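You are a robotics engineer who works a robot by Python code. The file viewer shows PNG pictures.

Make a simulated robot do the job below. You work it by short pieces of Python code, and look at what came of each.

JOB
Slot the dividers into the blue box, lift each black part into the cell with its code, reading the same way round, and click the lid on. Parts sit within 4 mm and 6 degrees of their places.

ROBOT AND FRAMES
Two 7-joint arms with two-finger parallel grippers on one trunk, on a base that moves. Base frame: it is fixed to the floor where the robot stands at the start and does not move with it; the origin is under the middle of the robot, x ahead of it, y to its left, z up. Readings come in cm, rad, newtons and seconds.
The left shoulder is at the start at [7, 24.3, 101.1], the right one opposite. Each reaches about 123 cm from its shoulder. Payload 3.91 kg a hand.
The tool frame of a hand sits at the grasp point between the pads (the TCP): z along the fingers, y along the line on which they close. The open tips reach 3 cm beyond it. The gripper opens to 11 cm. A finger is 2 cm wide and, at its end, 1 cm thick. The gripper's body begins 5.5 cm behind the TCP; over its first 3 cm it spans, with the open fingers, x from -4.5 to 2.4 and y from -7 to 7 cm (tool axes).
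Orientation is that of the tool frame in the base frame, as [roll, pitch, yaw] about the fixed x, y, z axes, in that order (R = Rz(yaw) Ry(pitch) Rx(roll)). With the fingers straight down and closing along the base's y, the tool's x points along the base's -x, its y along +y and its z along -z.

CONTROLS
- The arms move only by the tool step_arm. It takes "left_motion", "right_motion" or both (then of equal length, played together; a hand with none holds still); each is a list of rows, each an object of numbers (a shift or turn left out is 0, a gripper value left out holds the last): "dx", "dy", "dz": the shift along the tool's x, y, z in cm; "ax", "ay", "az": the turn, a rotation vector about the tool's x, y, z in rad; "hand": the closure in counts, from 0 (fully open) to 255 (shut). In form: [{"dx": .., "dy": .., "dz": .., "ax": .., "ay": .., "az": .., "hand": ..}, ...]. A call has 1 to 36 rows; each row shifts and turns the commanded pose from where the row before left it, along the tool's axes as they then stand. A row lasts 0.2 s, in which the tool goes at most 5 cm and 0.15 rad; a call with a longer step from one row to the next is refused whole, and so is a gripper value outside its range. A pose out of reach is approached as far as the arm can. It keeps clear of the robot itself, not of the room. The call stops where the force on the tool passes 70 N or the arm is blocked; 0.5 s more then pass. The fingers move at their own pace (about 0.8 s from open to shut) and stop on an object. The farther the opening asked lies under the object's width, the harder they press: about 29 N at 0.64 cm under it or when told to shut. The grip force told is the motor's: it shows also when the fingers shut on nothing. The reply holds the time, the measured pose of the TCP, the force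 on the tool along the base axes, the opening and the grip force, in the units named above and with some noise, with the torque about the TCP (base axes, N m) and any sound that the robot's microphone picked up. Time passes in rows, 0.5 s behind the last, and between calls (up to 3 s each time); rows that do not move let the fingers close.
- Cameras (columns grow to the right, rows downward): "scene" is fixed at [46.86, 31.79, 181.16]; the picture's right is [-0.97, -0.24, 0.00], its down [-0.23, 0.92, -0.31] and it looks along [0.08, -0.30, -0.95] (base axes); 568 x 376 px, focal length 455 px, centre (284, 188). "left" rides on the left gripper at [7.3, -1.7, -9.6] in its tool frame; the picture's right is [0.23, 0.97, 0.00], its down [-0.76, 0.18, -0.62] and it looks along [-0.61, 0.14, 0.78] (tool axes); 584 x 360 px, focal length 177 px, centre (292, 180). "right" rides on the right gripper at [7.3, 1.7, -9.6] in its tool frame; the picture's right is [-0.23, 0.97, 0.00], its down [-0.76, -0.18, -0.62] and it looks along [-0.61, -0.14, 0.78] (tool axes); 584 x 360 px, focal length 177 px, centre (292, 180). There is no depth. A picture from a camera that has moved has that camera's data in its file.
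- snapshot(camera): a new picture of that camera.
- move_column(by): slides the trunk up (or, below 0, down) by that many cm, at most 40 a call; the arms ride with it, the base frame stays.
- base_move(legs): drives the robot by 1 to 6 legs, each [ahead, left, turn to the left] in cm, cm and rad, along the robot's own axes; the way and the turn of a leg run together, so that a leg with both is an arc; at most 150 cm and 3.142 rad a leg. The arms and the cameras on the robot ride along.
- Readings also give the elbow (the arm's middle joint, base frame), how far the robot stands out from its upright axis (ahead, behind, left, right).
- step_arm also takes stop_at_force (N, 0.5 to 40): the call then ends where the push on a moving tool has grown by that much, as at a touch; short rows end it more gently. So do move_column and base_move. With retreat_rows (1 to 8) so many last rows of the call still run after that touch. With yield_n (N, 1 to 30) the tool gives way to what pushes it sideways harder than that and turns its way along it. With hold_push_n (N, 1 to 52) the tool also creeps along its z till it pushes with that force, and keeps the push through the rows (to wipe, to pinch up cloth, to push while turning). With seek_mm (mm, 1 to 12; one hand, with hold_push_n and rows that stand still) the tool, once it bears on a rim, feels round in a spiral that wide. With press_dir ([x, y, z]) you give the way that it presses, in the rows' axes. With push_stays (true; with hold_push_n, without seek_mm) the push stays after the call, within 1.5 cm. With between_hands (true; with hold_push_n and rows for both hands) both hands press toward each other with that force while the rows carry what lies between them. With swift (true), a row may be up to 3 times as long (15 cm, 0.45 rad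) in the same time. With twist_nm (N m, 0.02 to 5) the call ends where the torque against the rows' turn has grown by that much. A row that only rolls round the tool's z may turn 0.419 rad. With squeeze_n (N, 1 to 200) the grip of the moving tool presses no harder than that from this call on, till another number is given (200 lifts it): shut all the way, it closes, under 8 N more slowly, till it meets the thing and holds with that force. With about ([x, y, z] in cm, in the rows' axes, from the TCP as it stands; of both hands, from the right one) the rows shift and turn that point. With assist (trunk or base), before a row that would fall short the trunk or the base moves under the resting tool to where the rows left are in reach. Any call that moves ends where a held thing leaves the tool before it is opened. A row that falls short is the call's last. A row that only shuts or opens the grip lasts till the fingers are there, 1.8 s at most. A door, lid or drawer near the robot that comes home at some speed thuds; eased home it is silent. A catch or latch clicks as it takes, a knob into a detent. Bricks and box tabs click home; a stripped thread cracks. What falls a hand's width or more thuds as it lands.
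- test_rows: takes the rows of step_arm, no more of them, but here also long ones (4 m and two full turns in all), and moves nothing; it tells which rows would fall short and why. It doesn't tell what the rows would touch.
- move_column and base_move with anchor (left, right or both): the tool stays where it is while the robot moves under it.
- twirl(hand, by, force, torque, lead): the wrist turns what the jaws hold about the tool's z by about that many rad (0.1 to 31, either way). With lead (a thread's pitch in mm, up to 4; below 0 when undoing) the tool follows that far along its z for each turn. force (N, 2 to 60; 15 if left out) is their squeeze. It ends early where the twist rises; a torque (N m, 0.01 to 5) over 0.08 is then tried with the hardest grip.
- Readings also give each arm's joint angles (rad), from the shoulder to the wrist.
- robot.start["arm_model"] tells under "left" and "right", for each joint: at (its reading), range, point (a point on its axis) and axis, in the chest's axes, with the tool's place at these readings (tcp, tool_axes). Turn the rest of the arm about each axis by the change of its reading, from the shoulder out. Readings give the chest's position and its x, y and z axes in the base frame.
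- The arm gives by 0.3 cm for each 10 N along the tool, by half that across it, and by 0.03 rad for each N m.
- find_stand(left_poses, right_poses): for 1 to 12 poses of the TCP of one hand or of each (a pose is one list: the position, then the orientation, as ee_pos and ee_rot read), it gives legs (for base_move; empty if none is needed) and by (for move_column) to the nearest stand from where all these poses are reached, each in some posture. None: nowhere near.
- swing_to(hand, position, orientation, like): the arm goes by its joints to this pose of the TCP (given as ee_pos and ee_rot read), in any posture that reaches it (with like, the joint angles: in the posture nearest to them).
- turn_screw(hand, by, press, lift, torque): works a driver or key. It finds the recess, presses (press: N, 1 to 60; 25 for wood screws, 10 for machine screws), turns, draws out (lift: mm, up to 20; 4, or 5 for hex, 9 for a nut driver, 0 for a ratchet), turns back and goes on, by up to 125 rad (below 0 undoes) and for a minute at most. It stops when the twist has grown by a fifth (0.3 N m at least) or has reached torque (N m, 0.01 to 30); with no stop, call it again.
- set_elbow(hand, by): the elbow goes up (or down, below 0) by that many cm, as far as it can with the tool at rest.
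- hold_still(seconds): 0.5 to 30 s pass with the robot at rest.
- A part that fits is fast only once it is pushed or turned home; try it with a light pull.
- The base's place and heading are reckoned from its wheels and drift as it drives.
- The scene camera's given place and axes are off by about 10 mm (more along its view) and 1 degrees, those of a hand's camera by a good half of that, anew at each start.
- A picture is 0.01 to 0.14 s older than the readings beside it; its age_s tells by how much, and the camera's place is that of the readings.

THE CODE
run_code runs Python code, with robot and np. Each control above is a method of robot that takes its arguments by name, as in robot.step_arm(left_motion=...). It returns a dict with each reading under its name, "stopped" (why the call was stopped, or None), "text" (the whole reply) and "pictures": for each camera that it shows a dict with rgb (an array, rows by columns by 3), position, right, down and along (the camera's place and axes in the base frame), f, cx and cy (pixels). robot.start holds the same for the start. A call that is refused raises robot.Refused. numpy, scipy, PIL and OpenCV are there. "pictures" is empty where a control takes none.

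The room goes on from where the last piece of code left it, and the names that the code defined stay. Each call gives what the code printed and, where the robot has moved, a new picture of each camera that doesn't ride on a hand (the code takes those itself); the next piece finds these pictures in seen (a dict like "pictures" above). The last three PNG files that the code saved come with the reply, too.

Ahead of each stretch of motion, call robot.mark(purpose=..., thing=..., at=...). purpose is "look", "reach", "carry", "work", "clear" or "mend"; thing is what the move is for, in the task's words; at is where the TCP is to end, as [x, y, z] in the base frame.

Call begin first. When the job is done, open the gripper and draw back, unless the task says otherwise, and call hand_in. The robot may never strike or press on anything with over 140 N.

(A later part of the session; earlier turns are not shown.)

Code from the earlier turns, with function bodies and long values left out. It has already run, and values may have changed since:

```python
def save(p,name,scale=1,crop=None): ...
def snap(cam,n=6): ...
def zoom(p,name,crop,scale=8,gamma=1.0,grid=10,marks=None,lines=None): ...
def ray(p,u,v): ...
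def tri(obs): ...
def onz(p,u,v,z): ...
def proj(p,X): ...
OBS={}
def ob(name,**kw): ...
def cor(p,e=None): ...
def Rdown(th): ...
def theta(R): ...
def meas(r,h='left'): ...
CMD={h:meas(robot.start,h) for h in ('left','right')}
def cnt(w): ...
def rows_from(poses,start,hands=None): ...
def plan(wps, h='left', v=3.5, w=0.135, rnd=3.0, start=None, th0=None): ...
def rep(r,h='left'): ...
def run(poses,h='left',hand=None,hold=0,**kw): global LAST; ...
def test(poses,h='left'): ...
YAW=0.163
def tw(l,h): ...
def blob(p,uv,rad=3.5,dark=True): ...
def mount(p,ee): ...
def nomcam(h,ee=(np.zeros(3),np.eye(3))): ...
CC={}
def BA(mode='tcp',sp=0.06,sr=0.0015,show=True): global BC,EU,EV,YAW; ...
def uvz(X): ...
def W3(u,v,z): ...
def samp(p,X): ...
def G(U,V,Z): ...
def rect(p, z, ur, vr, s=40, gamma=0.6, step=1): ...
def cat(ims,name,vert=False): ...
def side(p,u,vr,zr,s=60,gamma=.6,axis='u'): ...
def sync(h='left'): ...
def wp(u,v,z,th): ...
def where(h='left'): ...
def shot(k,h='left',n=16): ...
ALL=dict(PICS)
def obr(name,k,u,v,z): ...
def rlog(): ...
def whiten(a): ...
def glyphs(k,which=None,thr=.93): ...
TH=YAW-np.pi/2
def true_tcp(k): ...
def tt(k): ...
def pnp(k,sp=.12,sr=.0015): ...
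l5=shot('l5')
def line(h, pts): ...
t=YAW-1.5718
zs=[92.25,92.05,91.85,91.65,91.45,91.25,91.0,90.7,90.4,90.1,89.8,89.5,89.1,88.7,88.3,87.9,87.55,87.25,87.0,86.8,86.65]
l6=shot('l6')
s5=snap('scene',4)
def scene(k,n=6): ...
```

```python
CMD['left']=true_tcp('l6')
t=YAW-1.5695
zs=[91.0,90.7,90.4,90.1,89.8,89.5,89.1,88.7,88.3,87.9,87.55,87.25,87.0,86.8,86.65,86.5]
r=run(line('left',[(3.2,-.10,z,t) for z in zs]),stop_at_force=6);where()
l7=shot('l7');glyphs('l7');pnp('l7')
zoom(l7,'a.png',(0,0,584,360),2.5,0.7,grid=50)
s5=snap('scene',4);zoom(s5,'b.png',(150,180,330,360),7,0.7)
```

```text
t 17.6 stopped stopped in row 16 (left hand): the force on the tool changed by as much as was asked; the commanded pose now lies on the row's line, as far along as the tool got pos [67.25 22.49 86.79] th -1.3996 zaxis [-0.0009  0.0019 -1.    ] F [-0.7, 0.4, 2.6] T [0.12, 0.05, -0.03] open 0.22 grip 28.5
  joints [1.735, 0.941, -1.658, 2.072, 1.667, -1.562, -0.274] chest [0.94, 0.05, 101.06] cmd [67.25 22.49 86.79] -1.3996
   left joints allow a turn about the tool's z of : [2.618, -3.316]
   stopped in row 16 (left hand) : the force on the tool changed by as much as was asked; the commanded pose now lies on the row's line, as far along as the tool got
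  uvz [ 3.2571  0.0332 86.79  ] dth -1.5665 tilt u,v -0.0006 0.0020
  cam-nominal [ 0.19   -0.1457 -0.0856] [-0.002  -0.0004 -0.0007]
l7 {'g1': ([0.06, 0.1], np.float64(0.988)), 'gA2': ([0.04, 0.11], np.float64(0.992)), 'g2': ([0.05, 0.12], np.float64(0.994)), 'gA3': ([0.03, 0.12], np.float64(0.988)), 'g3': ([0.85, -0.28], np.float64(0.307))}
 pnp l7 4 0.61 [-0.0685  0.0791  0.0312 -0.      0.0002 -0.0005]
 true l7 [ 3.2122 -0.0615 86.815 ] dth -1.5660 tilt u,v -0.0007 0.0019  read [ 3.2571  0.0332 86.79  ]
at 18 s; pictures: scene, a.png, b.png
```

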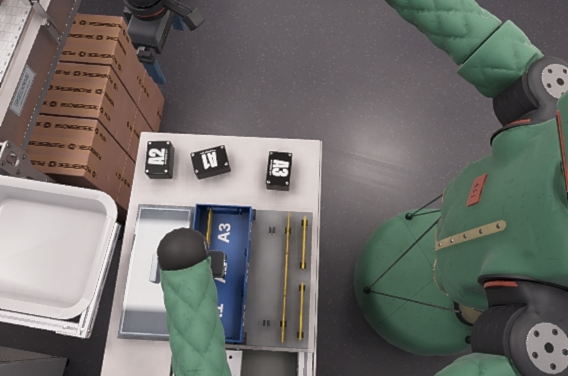

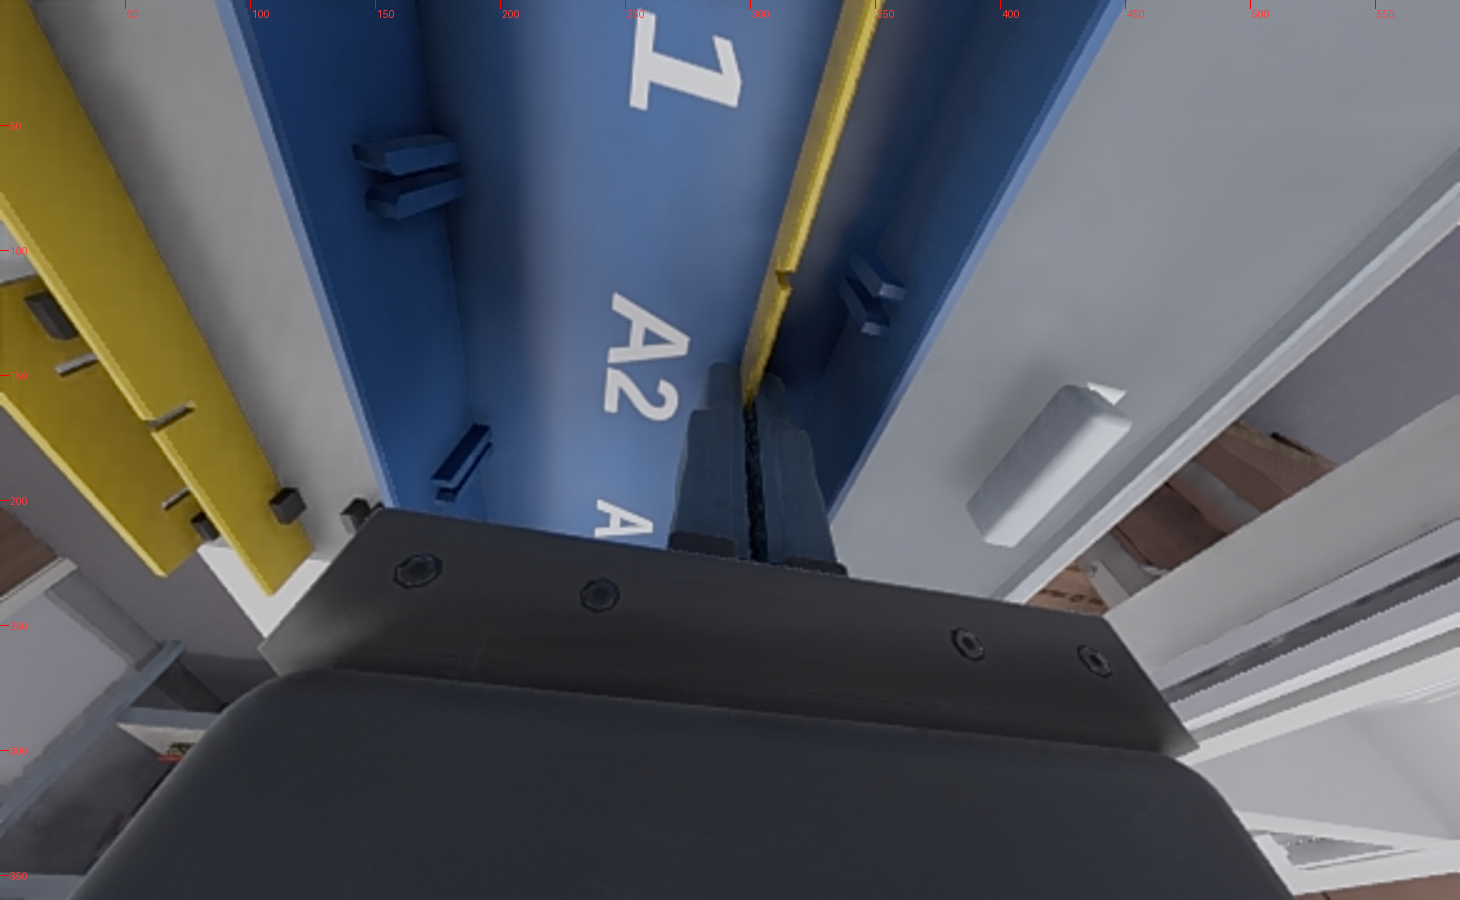

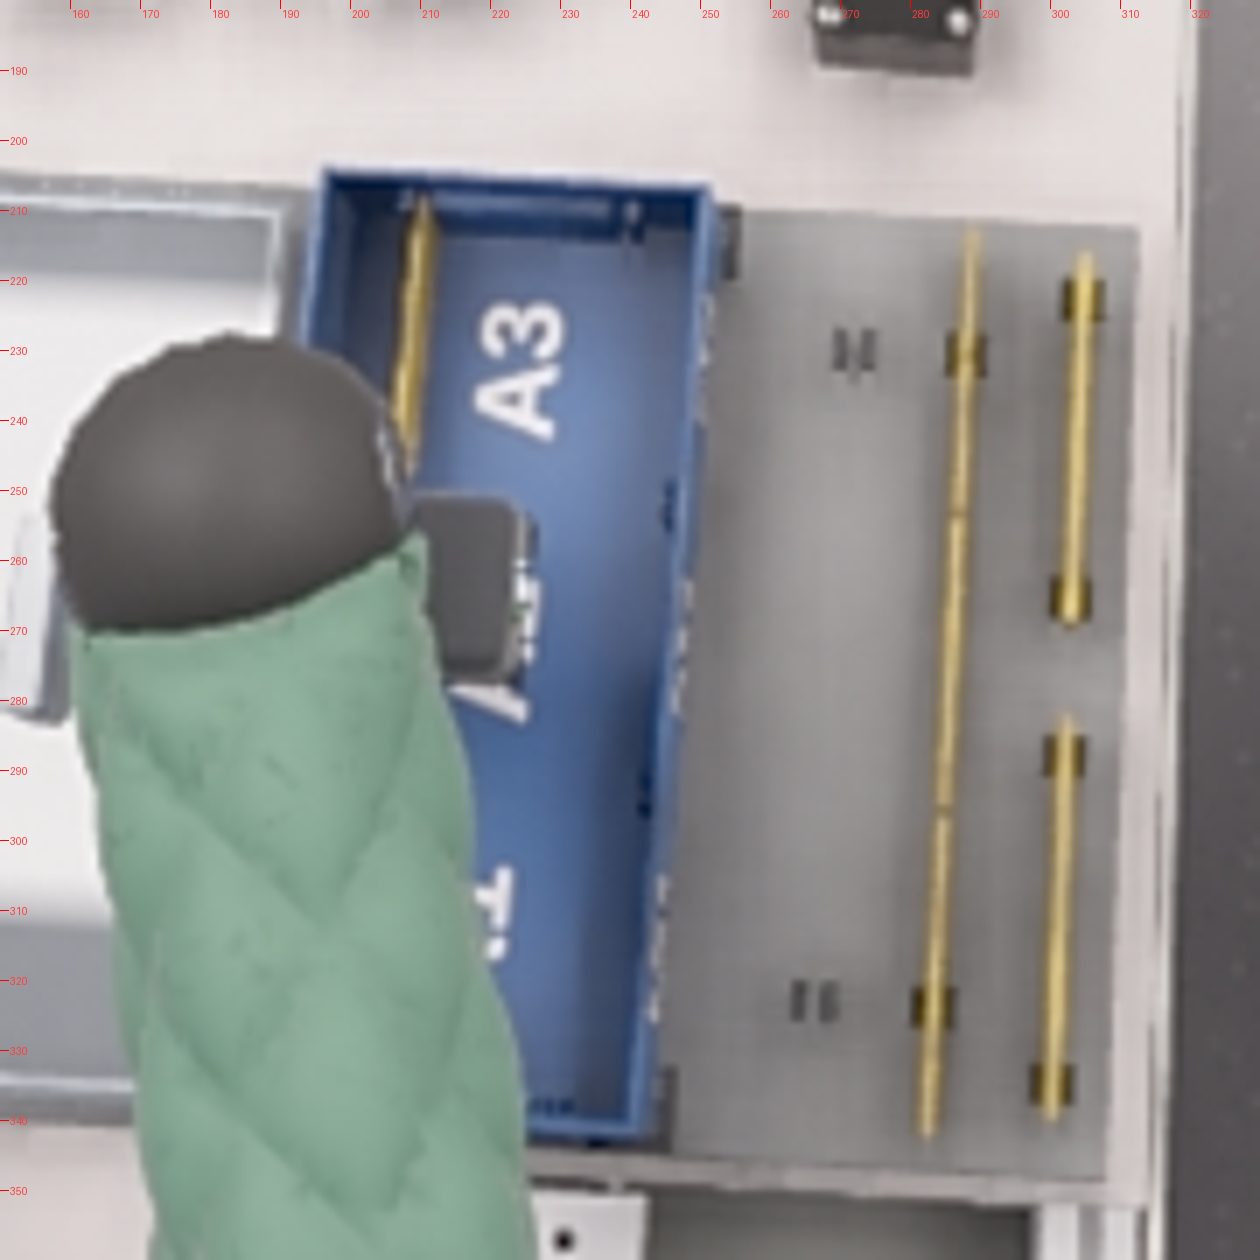

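```python
CMD['left']=true_tcp('l7');u,v,z=uvz(CMD['left'][0])
robot.mark(purpose='clear',thing='first long divider',at=W3(u,v,92.5).tolist())
r=run([CMD['left']],hand=cnt(1.4))
robot.mark(purpose='reach',thing='second long divider',at=W3(-14.15,-0.1,86.4).tolist())
ps=plan([wp(u,v,93,TH),wp(-14.17,-.12,93,TH),wp(-14.17,-.12,86.4,TH)],v=2.8,rnd=2)
r=run(ps,hand=[None]*4+[cnt(2.2)],hold=1);where()
l8=shot('l8')
cat([rect(CC['l8'],85.27,(-19,-10),(-9,9),80)],'a.png')
s8=scene('s8');glyphs('s8');zoom(s8,'b.png',(150,180,330,360),7,0.7)
```

```text
t 18.3 stopped None pos [67.31 22.4  86.64] th -1.3996 zaxis [-0.0026 -0.0004 -1.    ] F [-0.1, 0.0, -0.4] T [0.01, 0.03, 0.03] open 1.43 grip 0.1
  joints [1.733, 0.941, -1.658, 2.07, 1.667, -1.56, -0.274] chest [0.97, 0.05, 101.06] cmd [67.2214 22.3892 86.815 ] -1.3991
   left_mean force : [-0.6, 0.11, 0.65]
   right_mean force : [0.22, 0.05, 0.12]
   left joints allow a turn about the tool's z of : [2.618, -3.316]
t 21.1 stopped None pos [50.05 19.47 86.13] th -1.4096 zaxis [ 0.0065  0.0011 -1.    ] F [-0.5, -0.7, 0.0] T [-0.01, 0.0, 0.02] open 2.21 grip 0.1
  joints [1.745, 1.016, -1.641, 2.449, 1.674, -1.55, 0.021] chest [0.84, 0.11, 101.05] cmd [50.0906 19.4431 86.4   ] -1.4039
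   left joints allow a turn about the tool's z of : [2.967, -2.967]
  uvz [-14.2056  -0.0867  86.13  ] dth -1.5765 tilt u,v 0.0066 -0.0000
  cam-nominal [0.0121 0.1077 0.0714] [-0.0024  0.0013 -0.0001]
s8 {'gA1': ([0.06, 0.02], np.float64(0.981)), 'g1': ([0.06, 0.02], np.float64(0.984)), 'gA2': ([0.05, 0.03], np.float64(0.985)), 'g2': ([0.05, 0.04], np.float64(0.984)), 'gA3': ([0.03, 0.06], np.float64(0.99)), 'g3': ([0.05, 0.05], np.float64(0.983))}
at 21 s; pictures: scene, a.png, b.png
```

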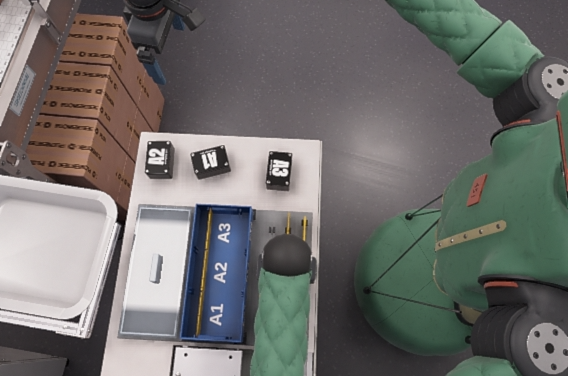

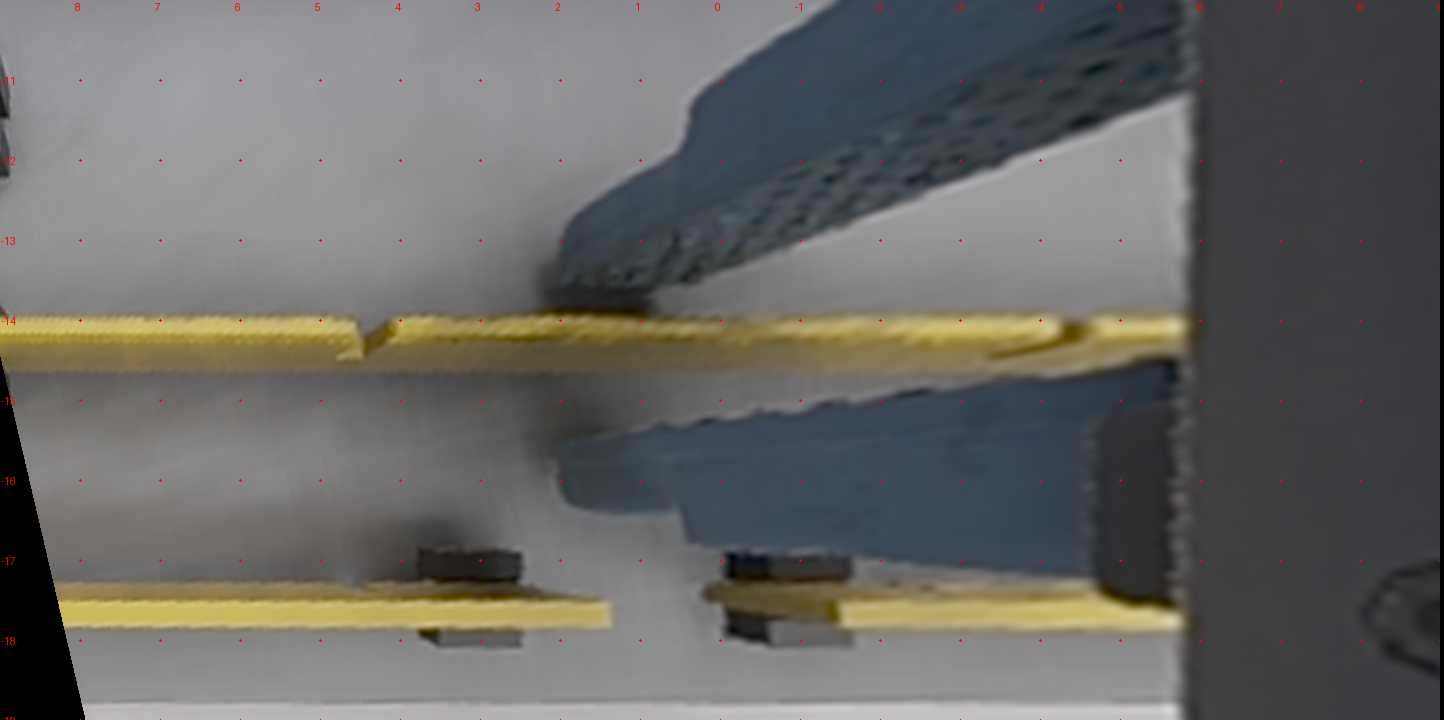

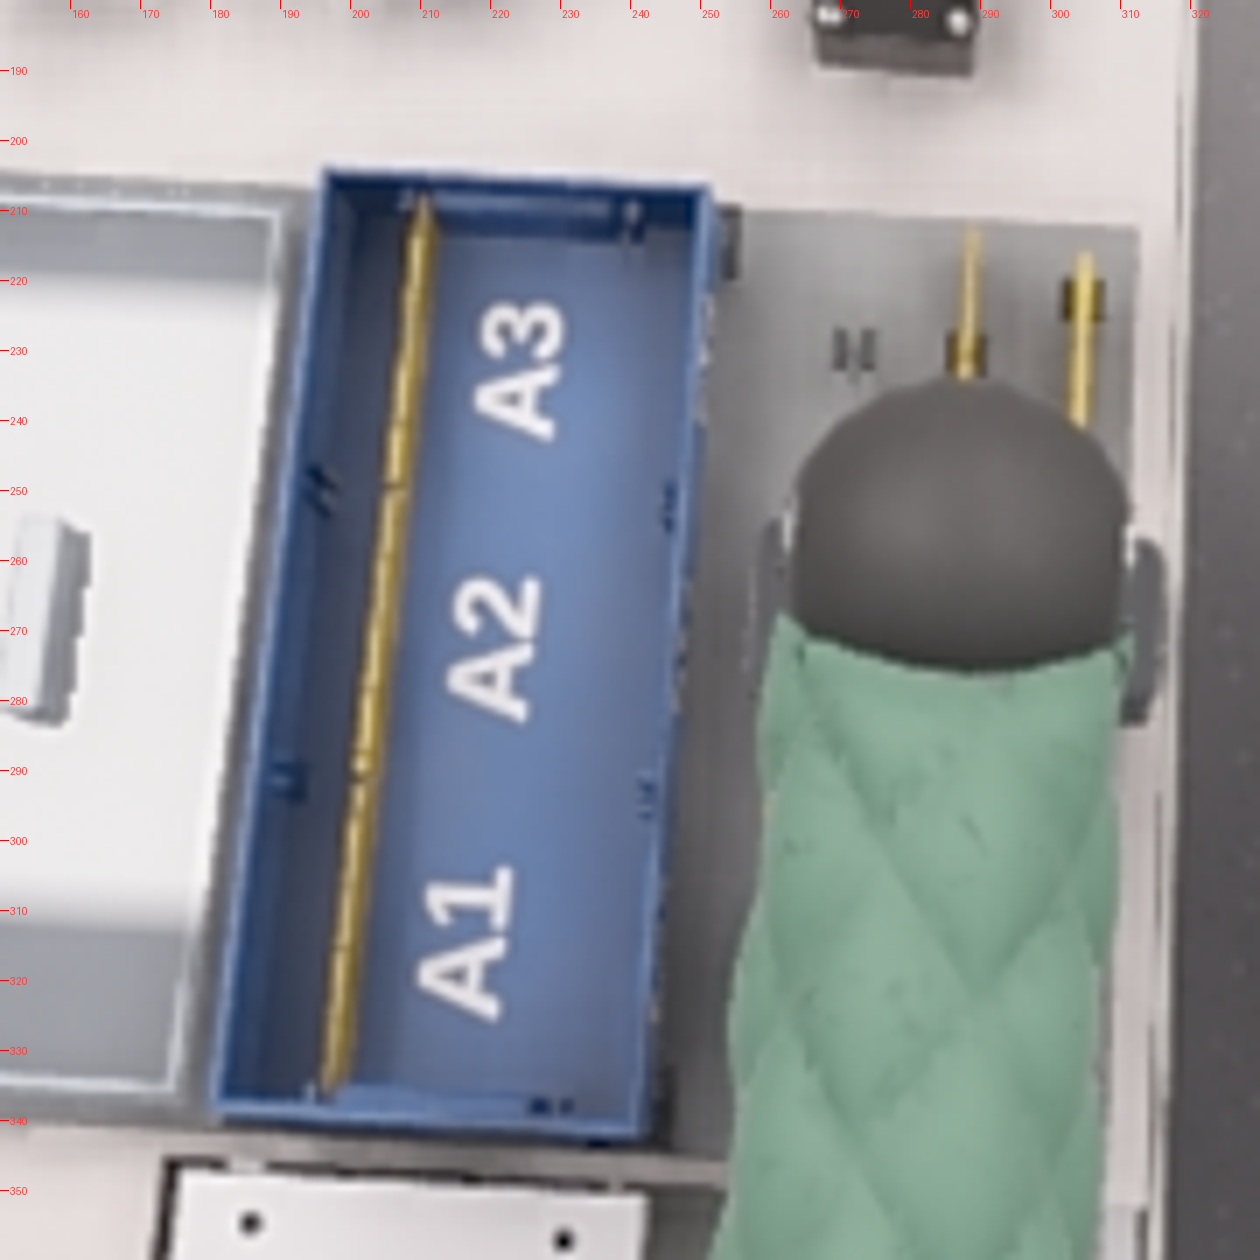

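```python
obr('L2n1','l8',-14.1,4.32,85.27);obr('L2n3','l8',-14.1,-4.45,85.27);obr('S2e3','l8',-17.68,1.36,85.27);obr('S1e1','l8',-17.68,-1.48,85.27)
CMD['left']=pnp('l8');u,v,z=uvz(CMD['left'][0])
r=run([CMD['left']],hand=255)
l9=shot('l9',n=8)
robot.mark(purpose='carry',thing='second long divider',at=W3(-3.0,-0.1,86.7).tolist())
r=run(plan([wp(u,v,93.8,TH),wp(-3.0,v,93.8,TH),wp(-3.0,v,92.2,TH)],v=2.5,rnd=1.8),hold=1);where()
l10=shot('l10');glyphs('l10');p,R=pnp('l10')
zoom(l10,'a.png',(0,0,584,360),2.5,0.7,grid=50)
dz=z-85.267
cat([rect(CC['l10'],p[2]-dz,(-5,-1),(-2,9),120,.6),rect(CC['l10'],83.17,(-7,7),(-14,9),60,.5)],'b.png',True)
cat([rect(CC['l10'],85.66,(1,7),(-9,9),80,.5)],'c.png',True)
```

```text
pnp l8 4 2.06 [-0.0517  0.0287 -0.1138 -0.     -0.0005  0.0004]
 true l8 [-14.2739  -0.0528  86.2364] dth -1.5772 tilt u,v 0.0064 -0.0001  read [-14.2056  -0.0867  86.13  ]
t 21.9 stopped None pos [50.09 19.44 86.1 ] th -1.4056 zaxis [ 0.0047 -0.0002 -1.    ] F [1.3, -0.1, -0.3] T [0.01, -0.04, 0.09] open 0.2 grip 29.2
  joints [1.744, 1.016, -1.641, 2.449, 1.674, -1.548, 0.023] chest [0.85, 0.11, 101.05] cmd [49.977  19.4921 86.2364] -1.4103
   left_mean force : [0.49, 0.09, -0.1]
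   right_mean force : [-0.03, -0.31, 0.07]
   left joints allow a turn about the tool's z of : [2.967, -2.967]
  cam-nominal [0.0124 0.1168 0.0552] [-0.0021 -0.0003 -0.0022]
t 24.7 stopped None pos [61.28 21.25 92.2 ] th -1.4006 zaxis [-0.002  -0.0034 -1.    ] F [-0.1, -0.4, 0.7] T [0.0, -0.02, 0.02] open 0.2 grip 28.8
  joints [1.792, 0.972, -1.599, 2.19, 1.758, -1.62, -0.176] chest [0.96, 0.07, 101.05] cmd [61.0942 21.3655 92.2   ] -1.4039
   left joints allow a turn about the tool's z of : [2.793, -3.142]
  uvz [-2.836  -0.1976 92.2   ] dth -1.5675 tilt u,v -0.0026 -0.0030
  cam-nominal [-0.0077  0.1009 -0.0924] [-0.0021  0.0014  0.001 ]
l10 {'gA1': ([0.23, -0.09], np.float64(0.743)), 'g1': ([0.19, -0.05], np.float64(0.83)), 'gA2': ([0.17, -0.06], np.float64(0.951)), 'g2': ([0.16, -0.05], np.float64(0.961)), 'gA3': ([-1.32, -1.16], np.float64(0.313)), 'g3': ([-1.0, -0.24], np.float64(0.259))}
 pnp l10 2 0.77 [-0.1332 -0.0782 -0.0121  0.0002 -0.0003 -0.0001]
 true l10 [-2.9852 -0.1606 92.1595] dth -1.5676 tilt u,v -0.0029 -0.0029  read [-2.836  -0.1976 92.2   ]
at 25 s; pictures: scene, a.png, b.png, c.png
```

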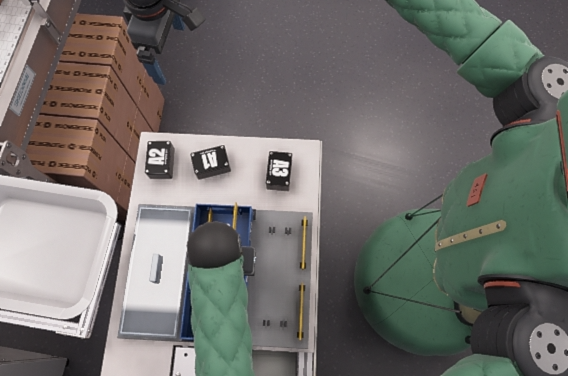

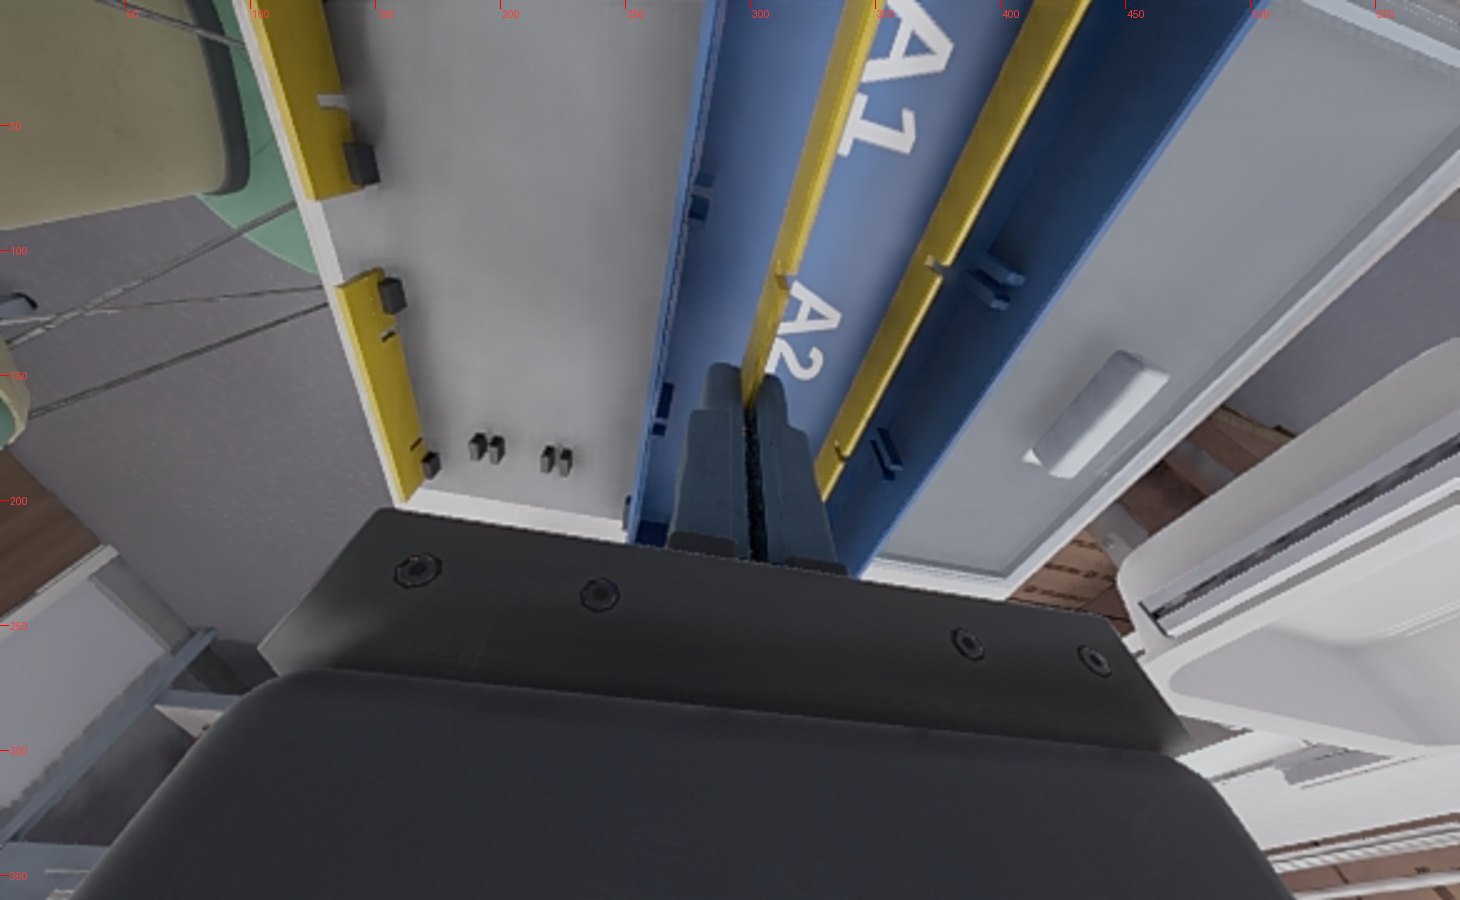

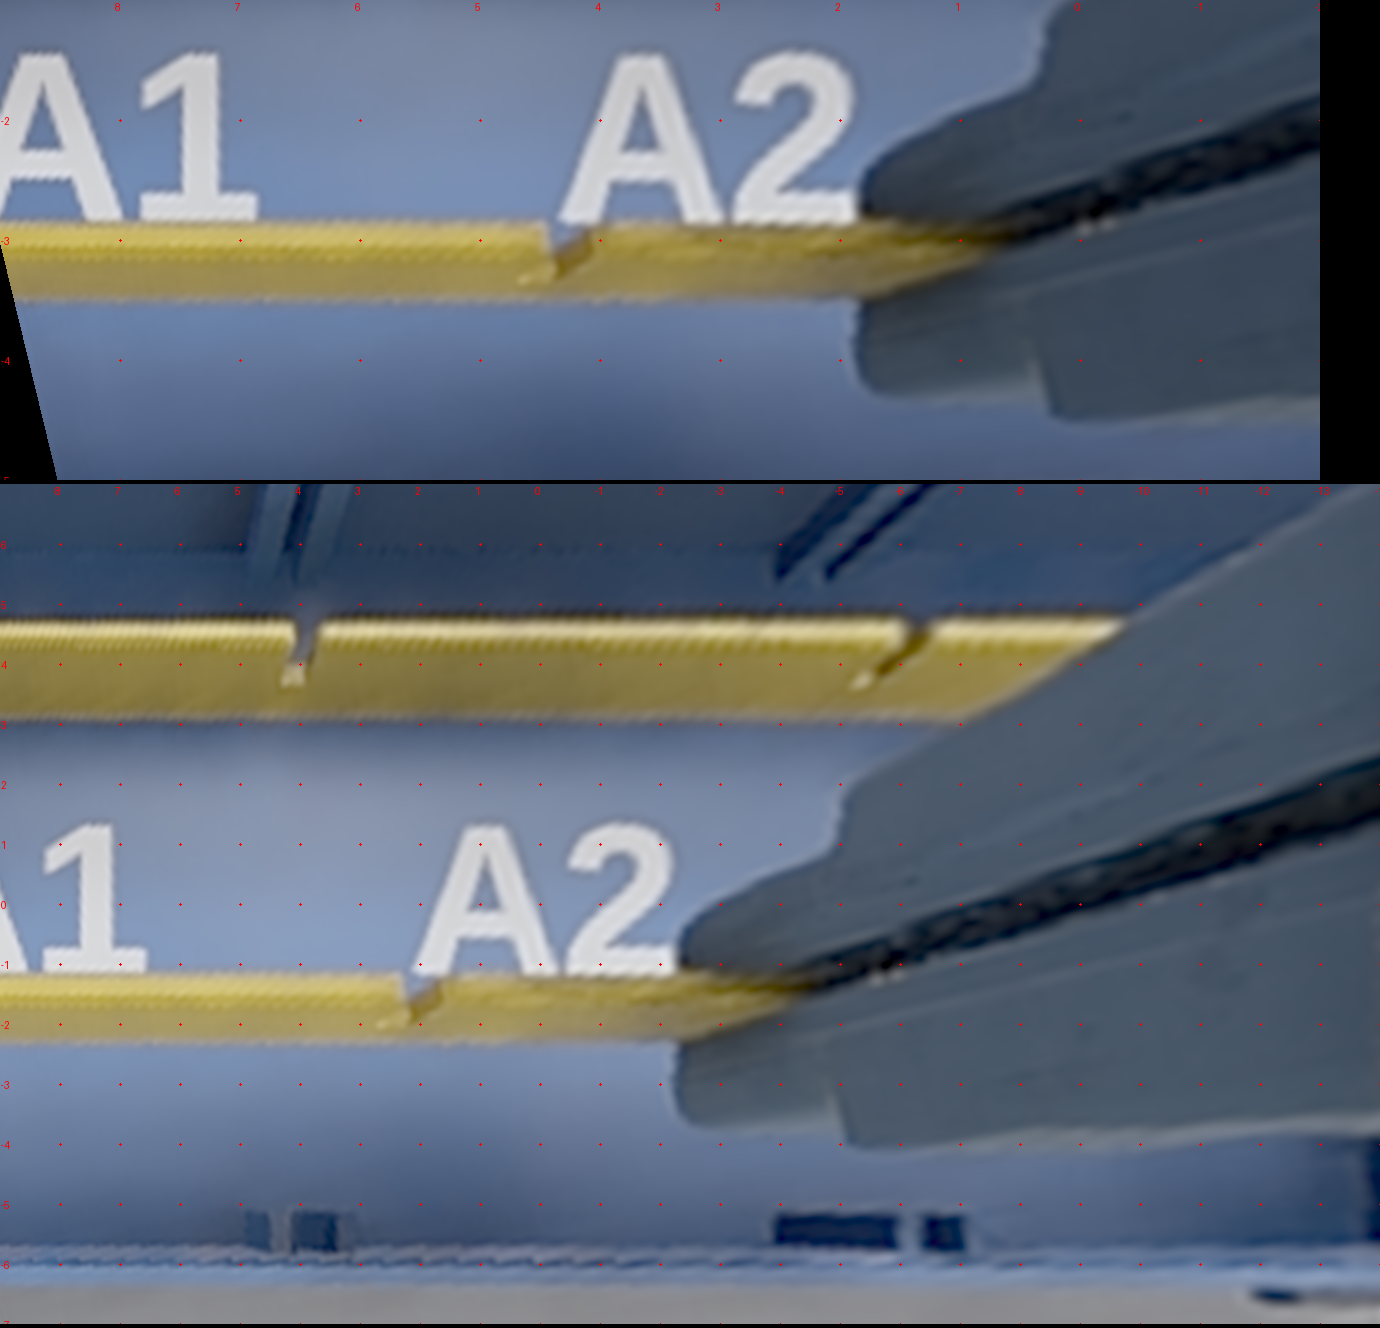

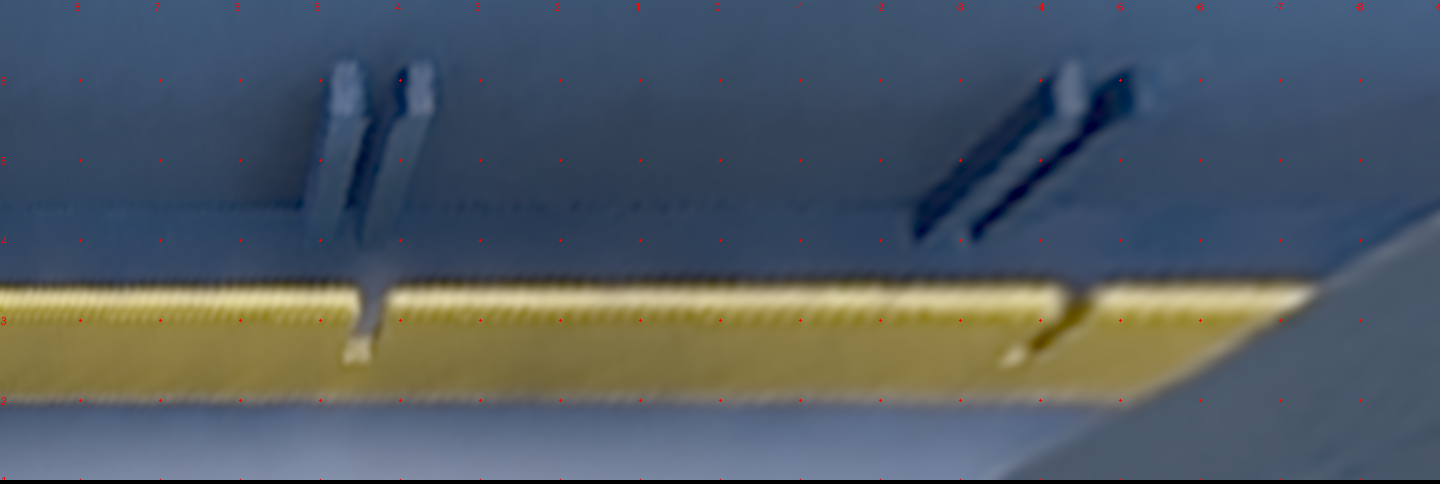

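```python
CMD['left']=true_tcp('l10')
t=YAW-1.5676
zs=[92.0,91.8,91.6,91.4,91.2,91.0,90.7,90.4,90.1,89.8,89.5,89.1,88.7,88.3,87.9,87.5,87.15,86.85,86.6,86.4,86.25]
r=run(line('left',[(-2.99,-.135,z,t) for z in zs]),stop_at_force=4.5);where()
l11=shot('l11');glyphs('l11');
if any('l11' in o for o in OBS.values()): pnp('l11')
zoom(l11,'a.png',(0,0,584,360),2.5,0.7,grid=50)
s5=snap('scene',4);zoom(s5,'b.png',(150,180,330,360),7,0.7)
```

```text
t 27.9 stopped stopped in row 14 (left hand): the force on the tool changed by as much as was asked; the commanded pose now lies on the row's line, as far along as the tool got pos [61.28 21.3  89.43] th -1.4006 zaxis [-0.002  -0.0034 -1.    ] F [-0.3, 0.1, -0.7] T [0.02, 0.01, -0.01] open 0.2 grip 28.9
  joints [1.765, 0.977, -1.625, 2.201, 1.716, -1.588, -0.178] chest [0.96, 0.07, 101.02] cmd [61.28 21.3  89.43] -1.4006
   left joints allow a turn about the tool's z of : [2.793, -3.142]
   stopped in row 14 (left hand) : the force on the tool changed by as much as was asked; the commanded pose now lies on the row's line, as far along as the tool got
  uvz [-2.8276 -0.1483 89.43  ] dth -1.5675 tilt u,v -0.0026 -0.0030
  cam-nominal [ 0.0123  0.1709 -0.0724] [-0.0003 -0.     -0.0013]
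l11 {'gA1': ([0.19, -0.12], np.float64(0.756)), 'g1': ([0.18, -0.11], np.float64(0.991)), 'gA2': ([0.18, -0.12], np.float64(0.992)), 'g2': ([0.19, -0.13], np.float64(0.685)), 'gA3': ([-1.69, 0.37], np.float64(0.308)), 'g3': ([-0.99, -0.24], np.float64(0.354))}
 pnp l11 2 1.08 [-0.1275 -0.136  -0.0457  0.0002 -0.0002 -0.0002]
 true l11 [-2.9855 -0.0448 89.3792] dth -1.5675 tilt u,v -0.0029 -0.0028  read [-2.8276 -0.1483 89.43  ]
at 28 s; pictures: scene, a.png, b.png
```

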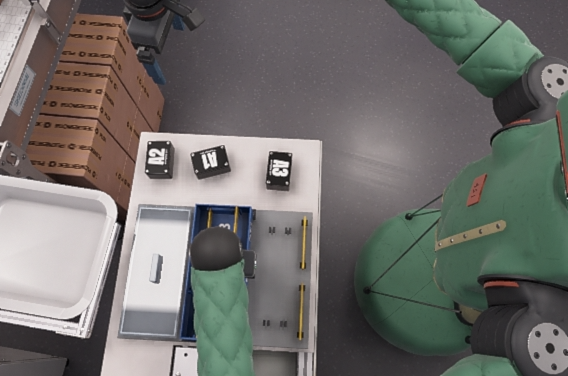

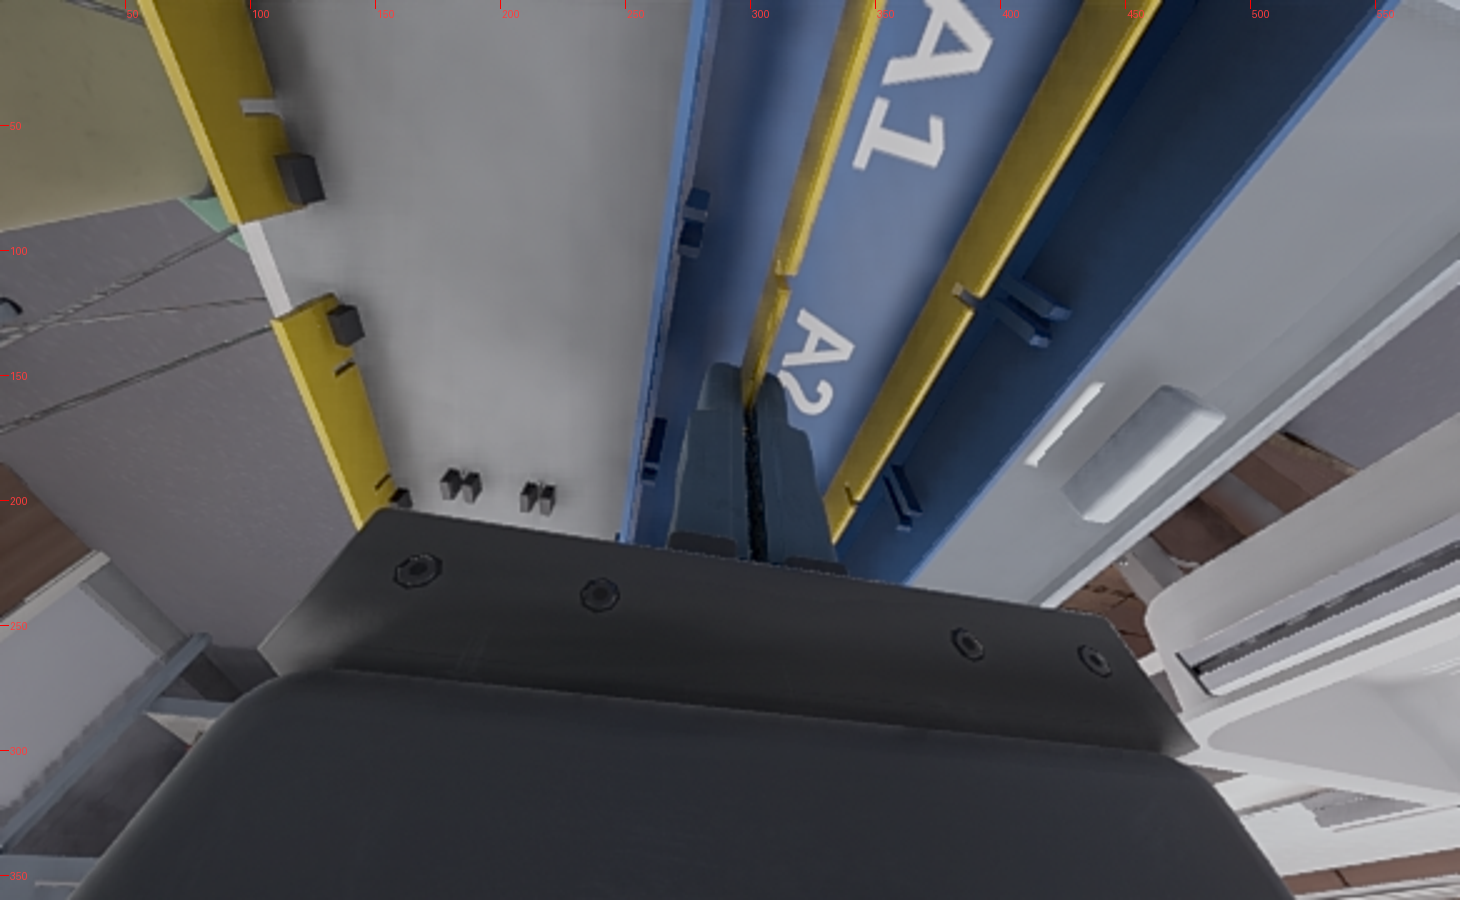

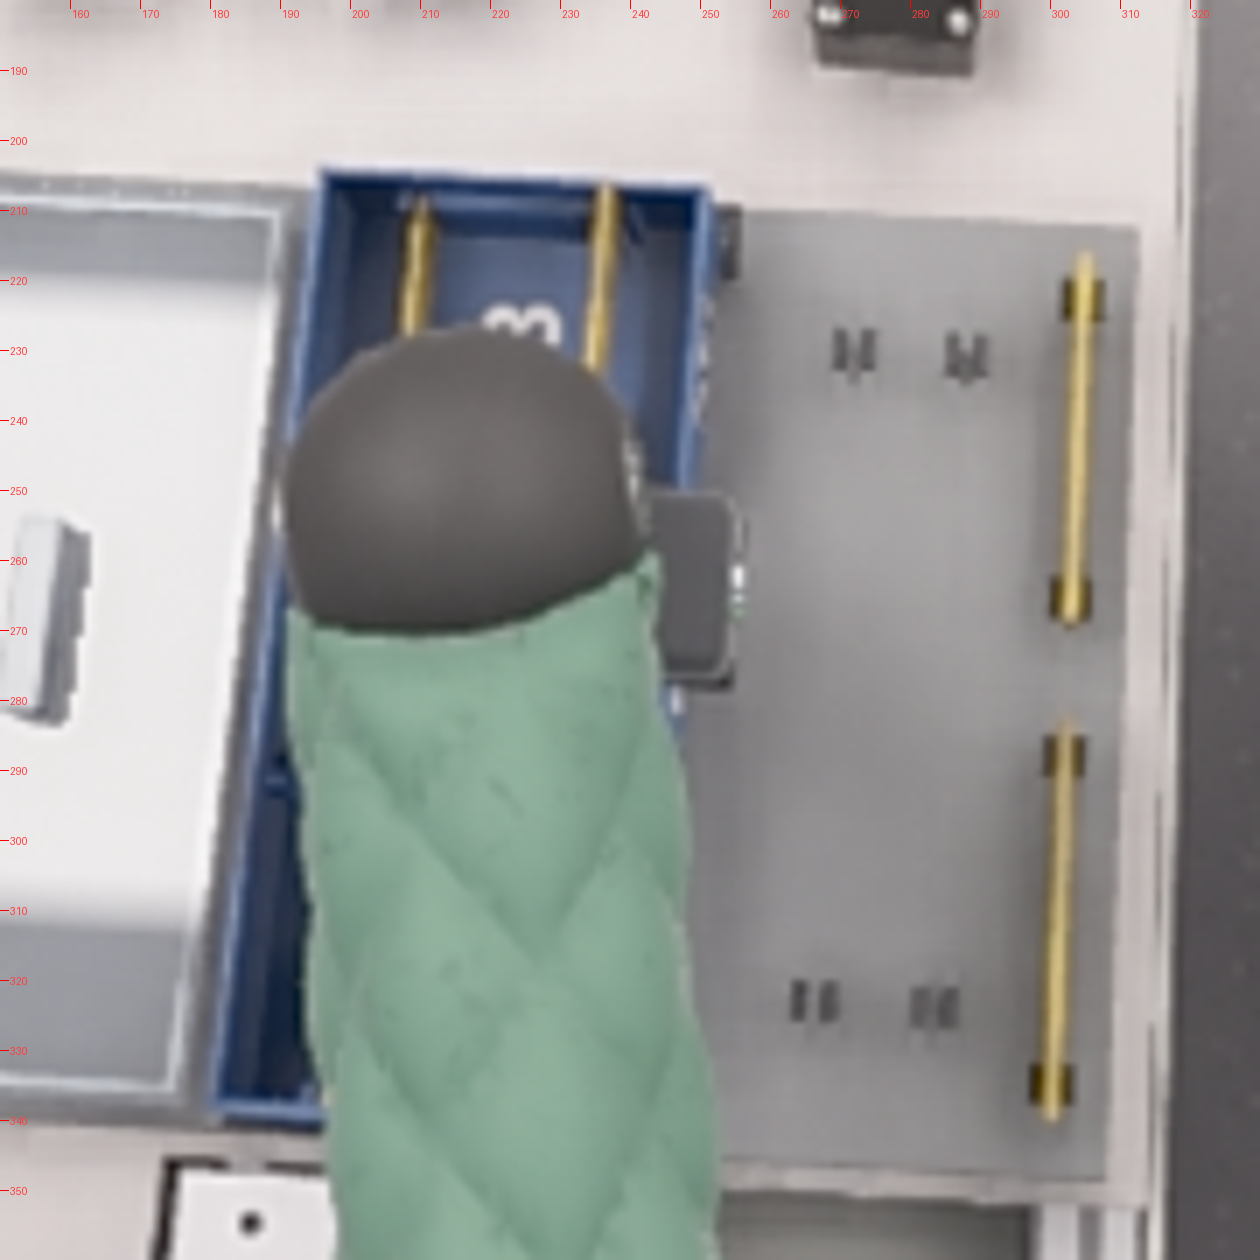

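```python
s11=scene('s11')
cat([rect(CC['s11'],88.4,(-7,7),(-15,-9),70),rect(CC['s11'],87.8,(-7,7),(-15,-11),70),rect(CC['s8'],87.8,(-7,7),(-15,-11),70),rect(CC['s11'],85.66,(-7,7),(-15,-11),70),rect(CC['s8'],85.66,(-7,7),(-15,-11),70)],'a.png')
cat([rect(CC['l11'],88.41,(-7,-1),(-2,9),120,.6),rect(CC['l11'],85.66,(-7,7),(-9,9),70,.5)],'b.png',True)
cat([rect(CC['l2'],z,(-5,5),(12,15),120,.6) for z in (85.66,86.2)]+[rect(CC['l1'],z,(-5,5),(12,15),120,.6) for z in (85.66,)]+[rect(CC['s8'],z,(-5,5),(12,15),120,.6) for z in (85.66,)],'c.png')
```

```text
at 28 s; pictures: a.png, b.png, c.png
```

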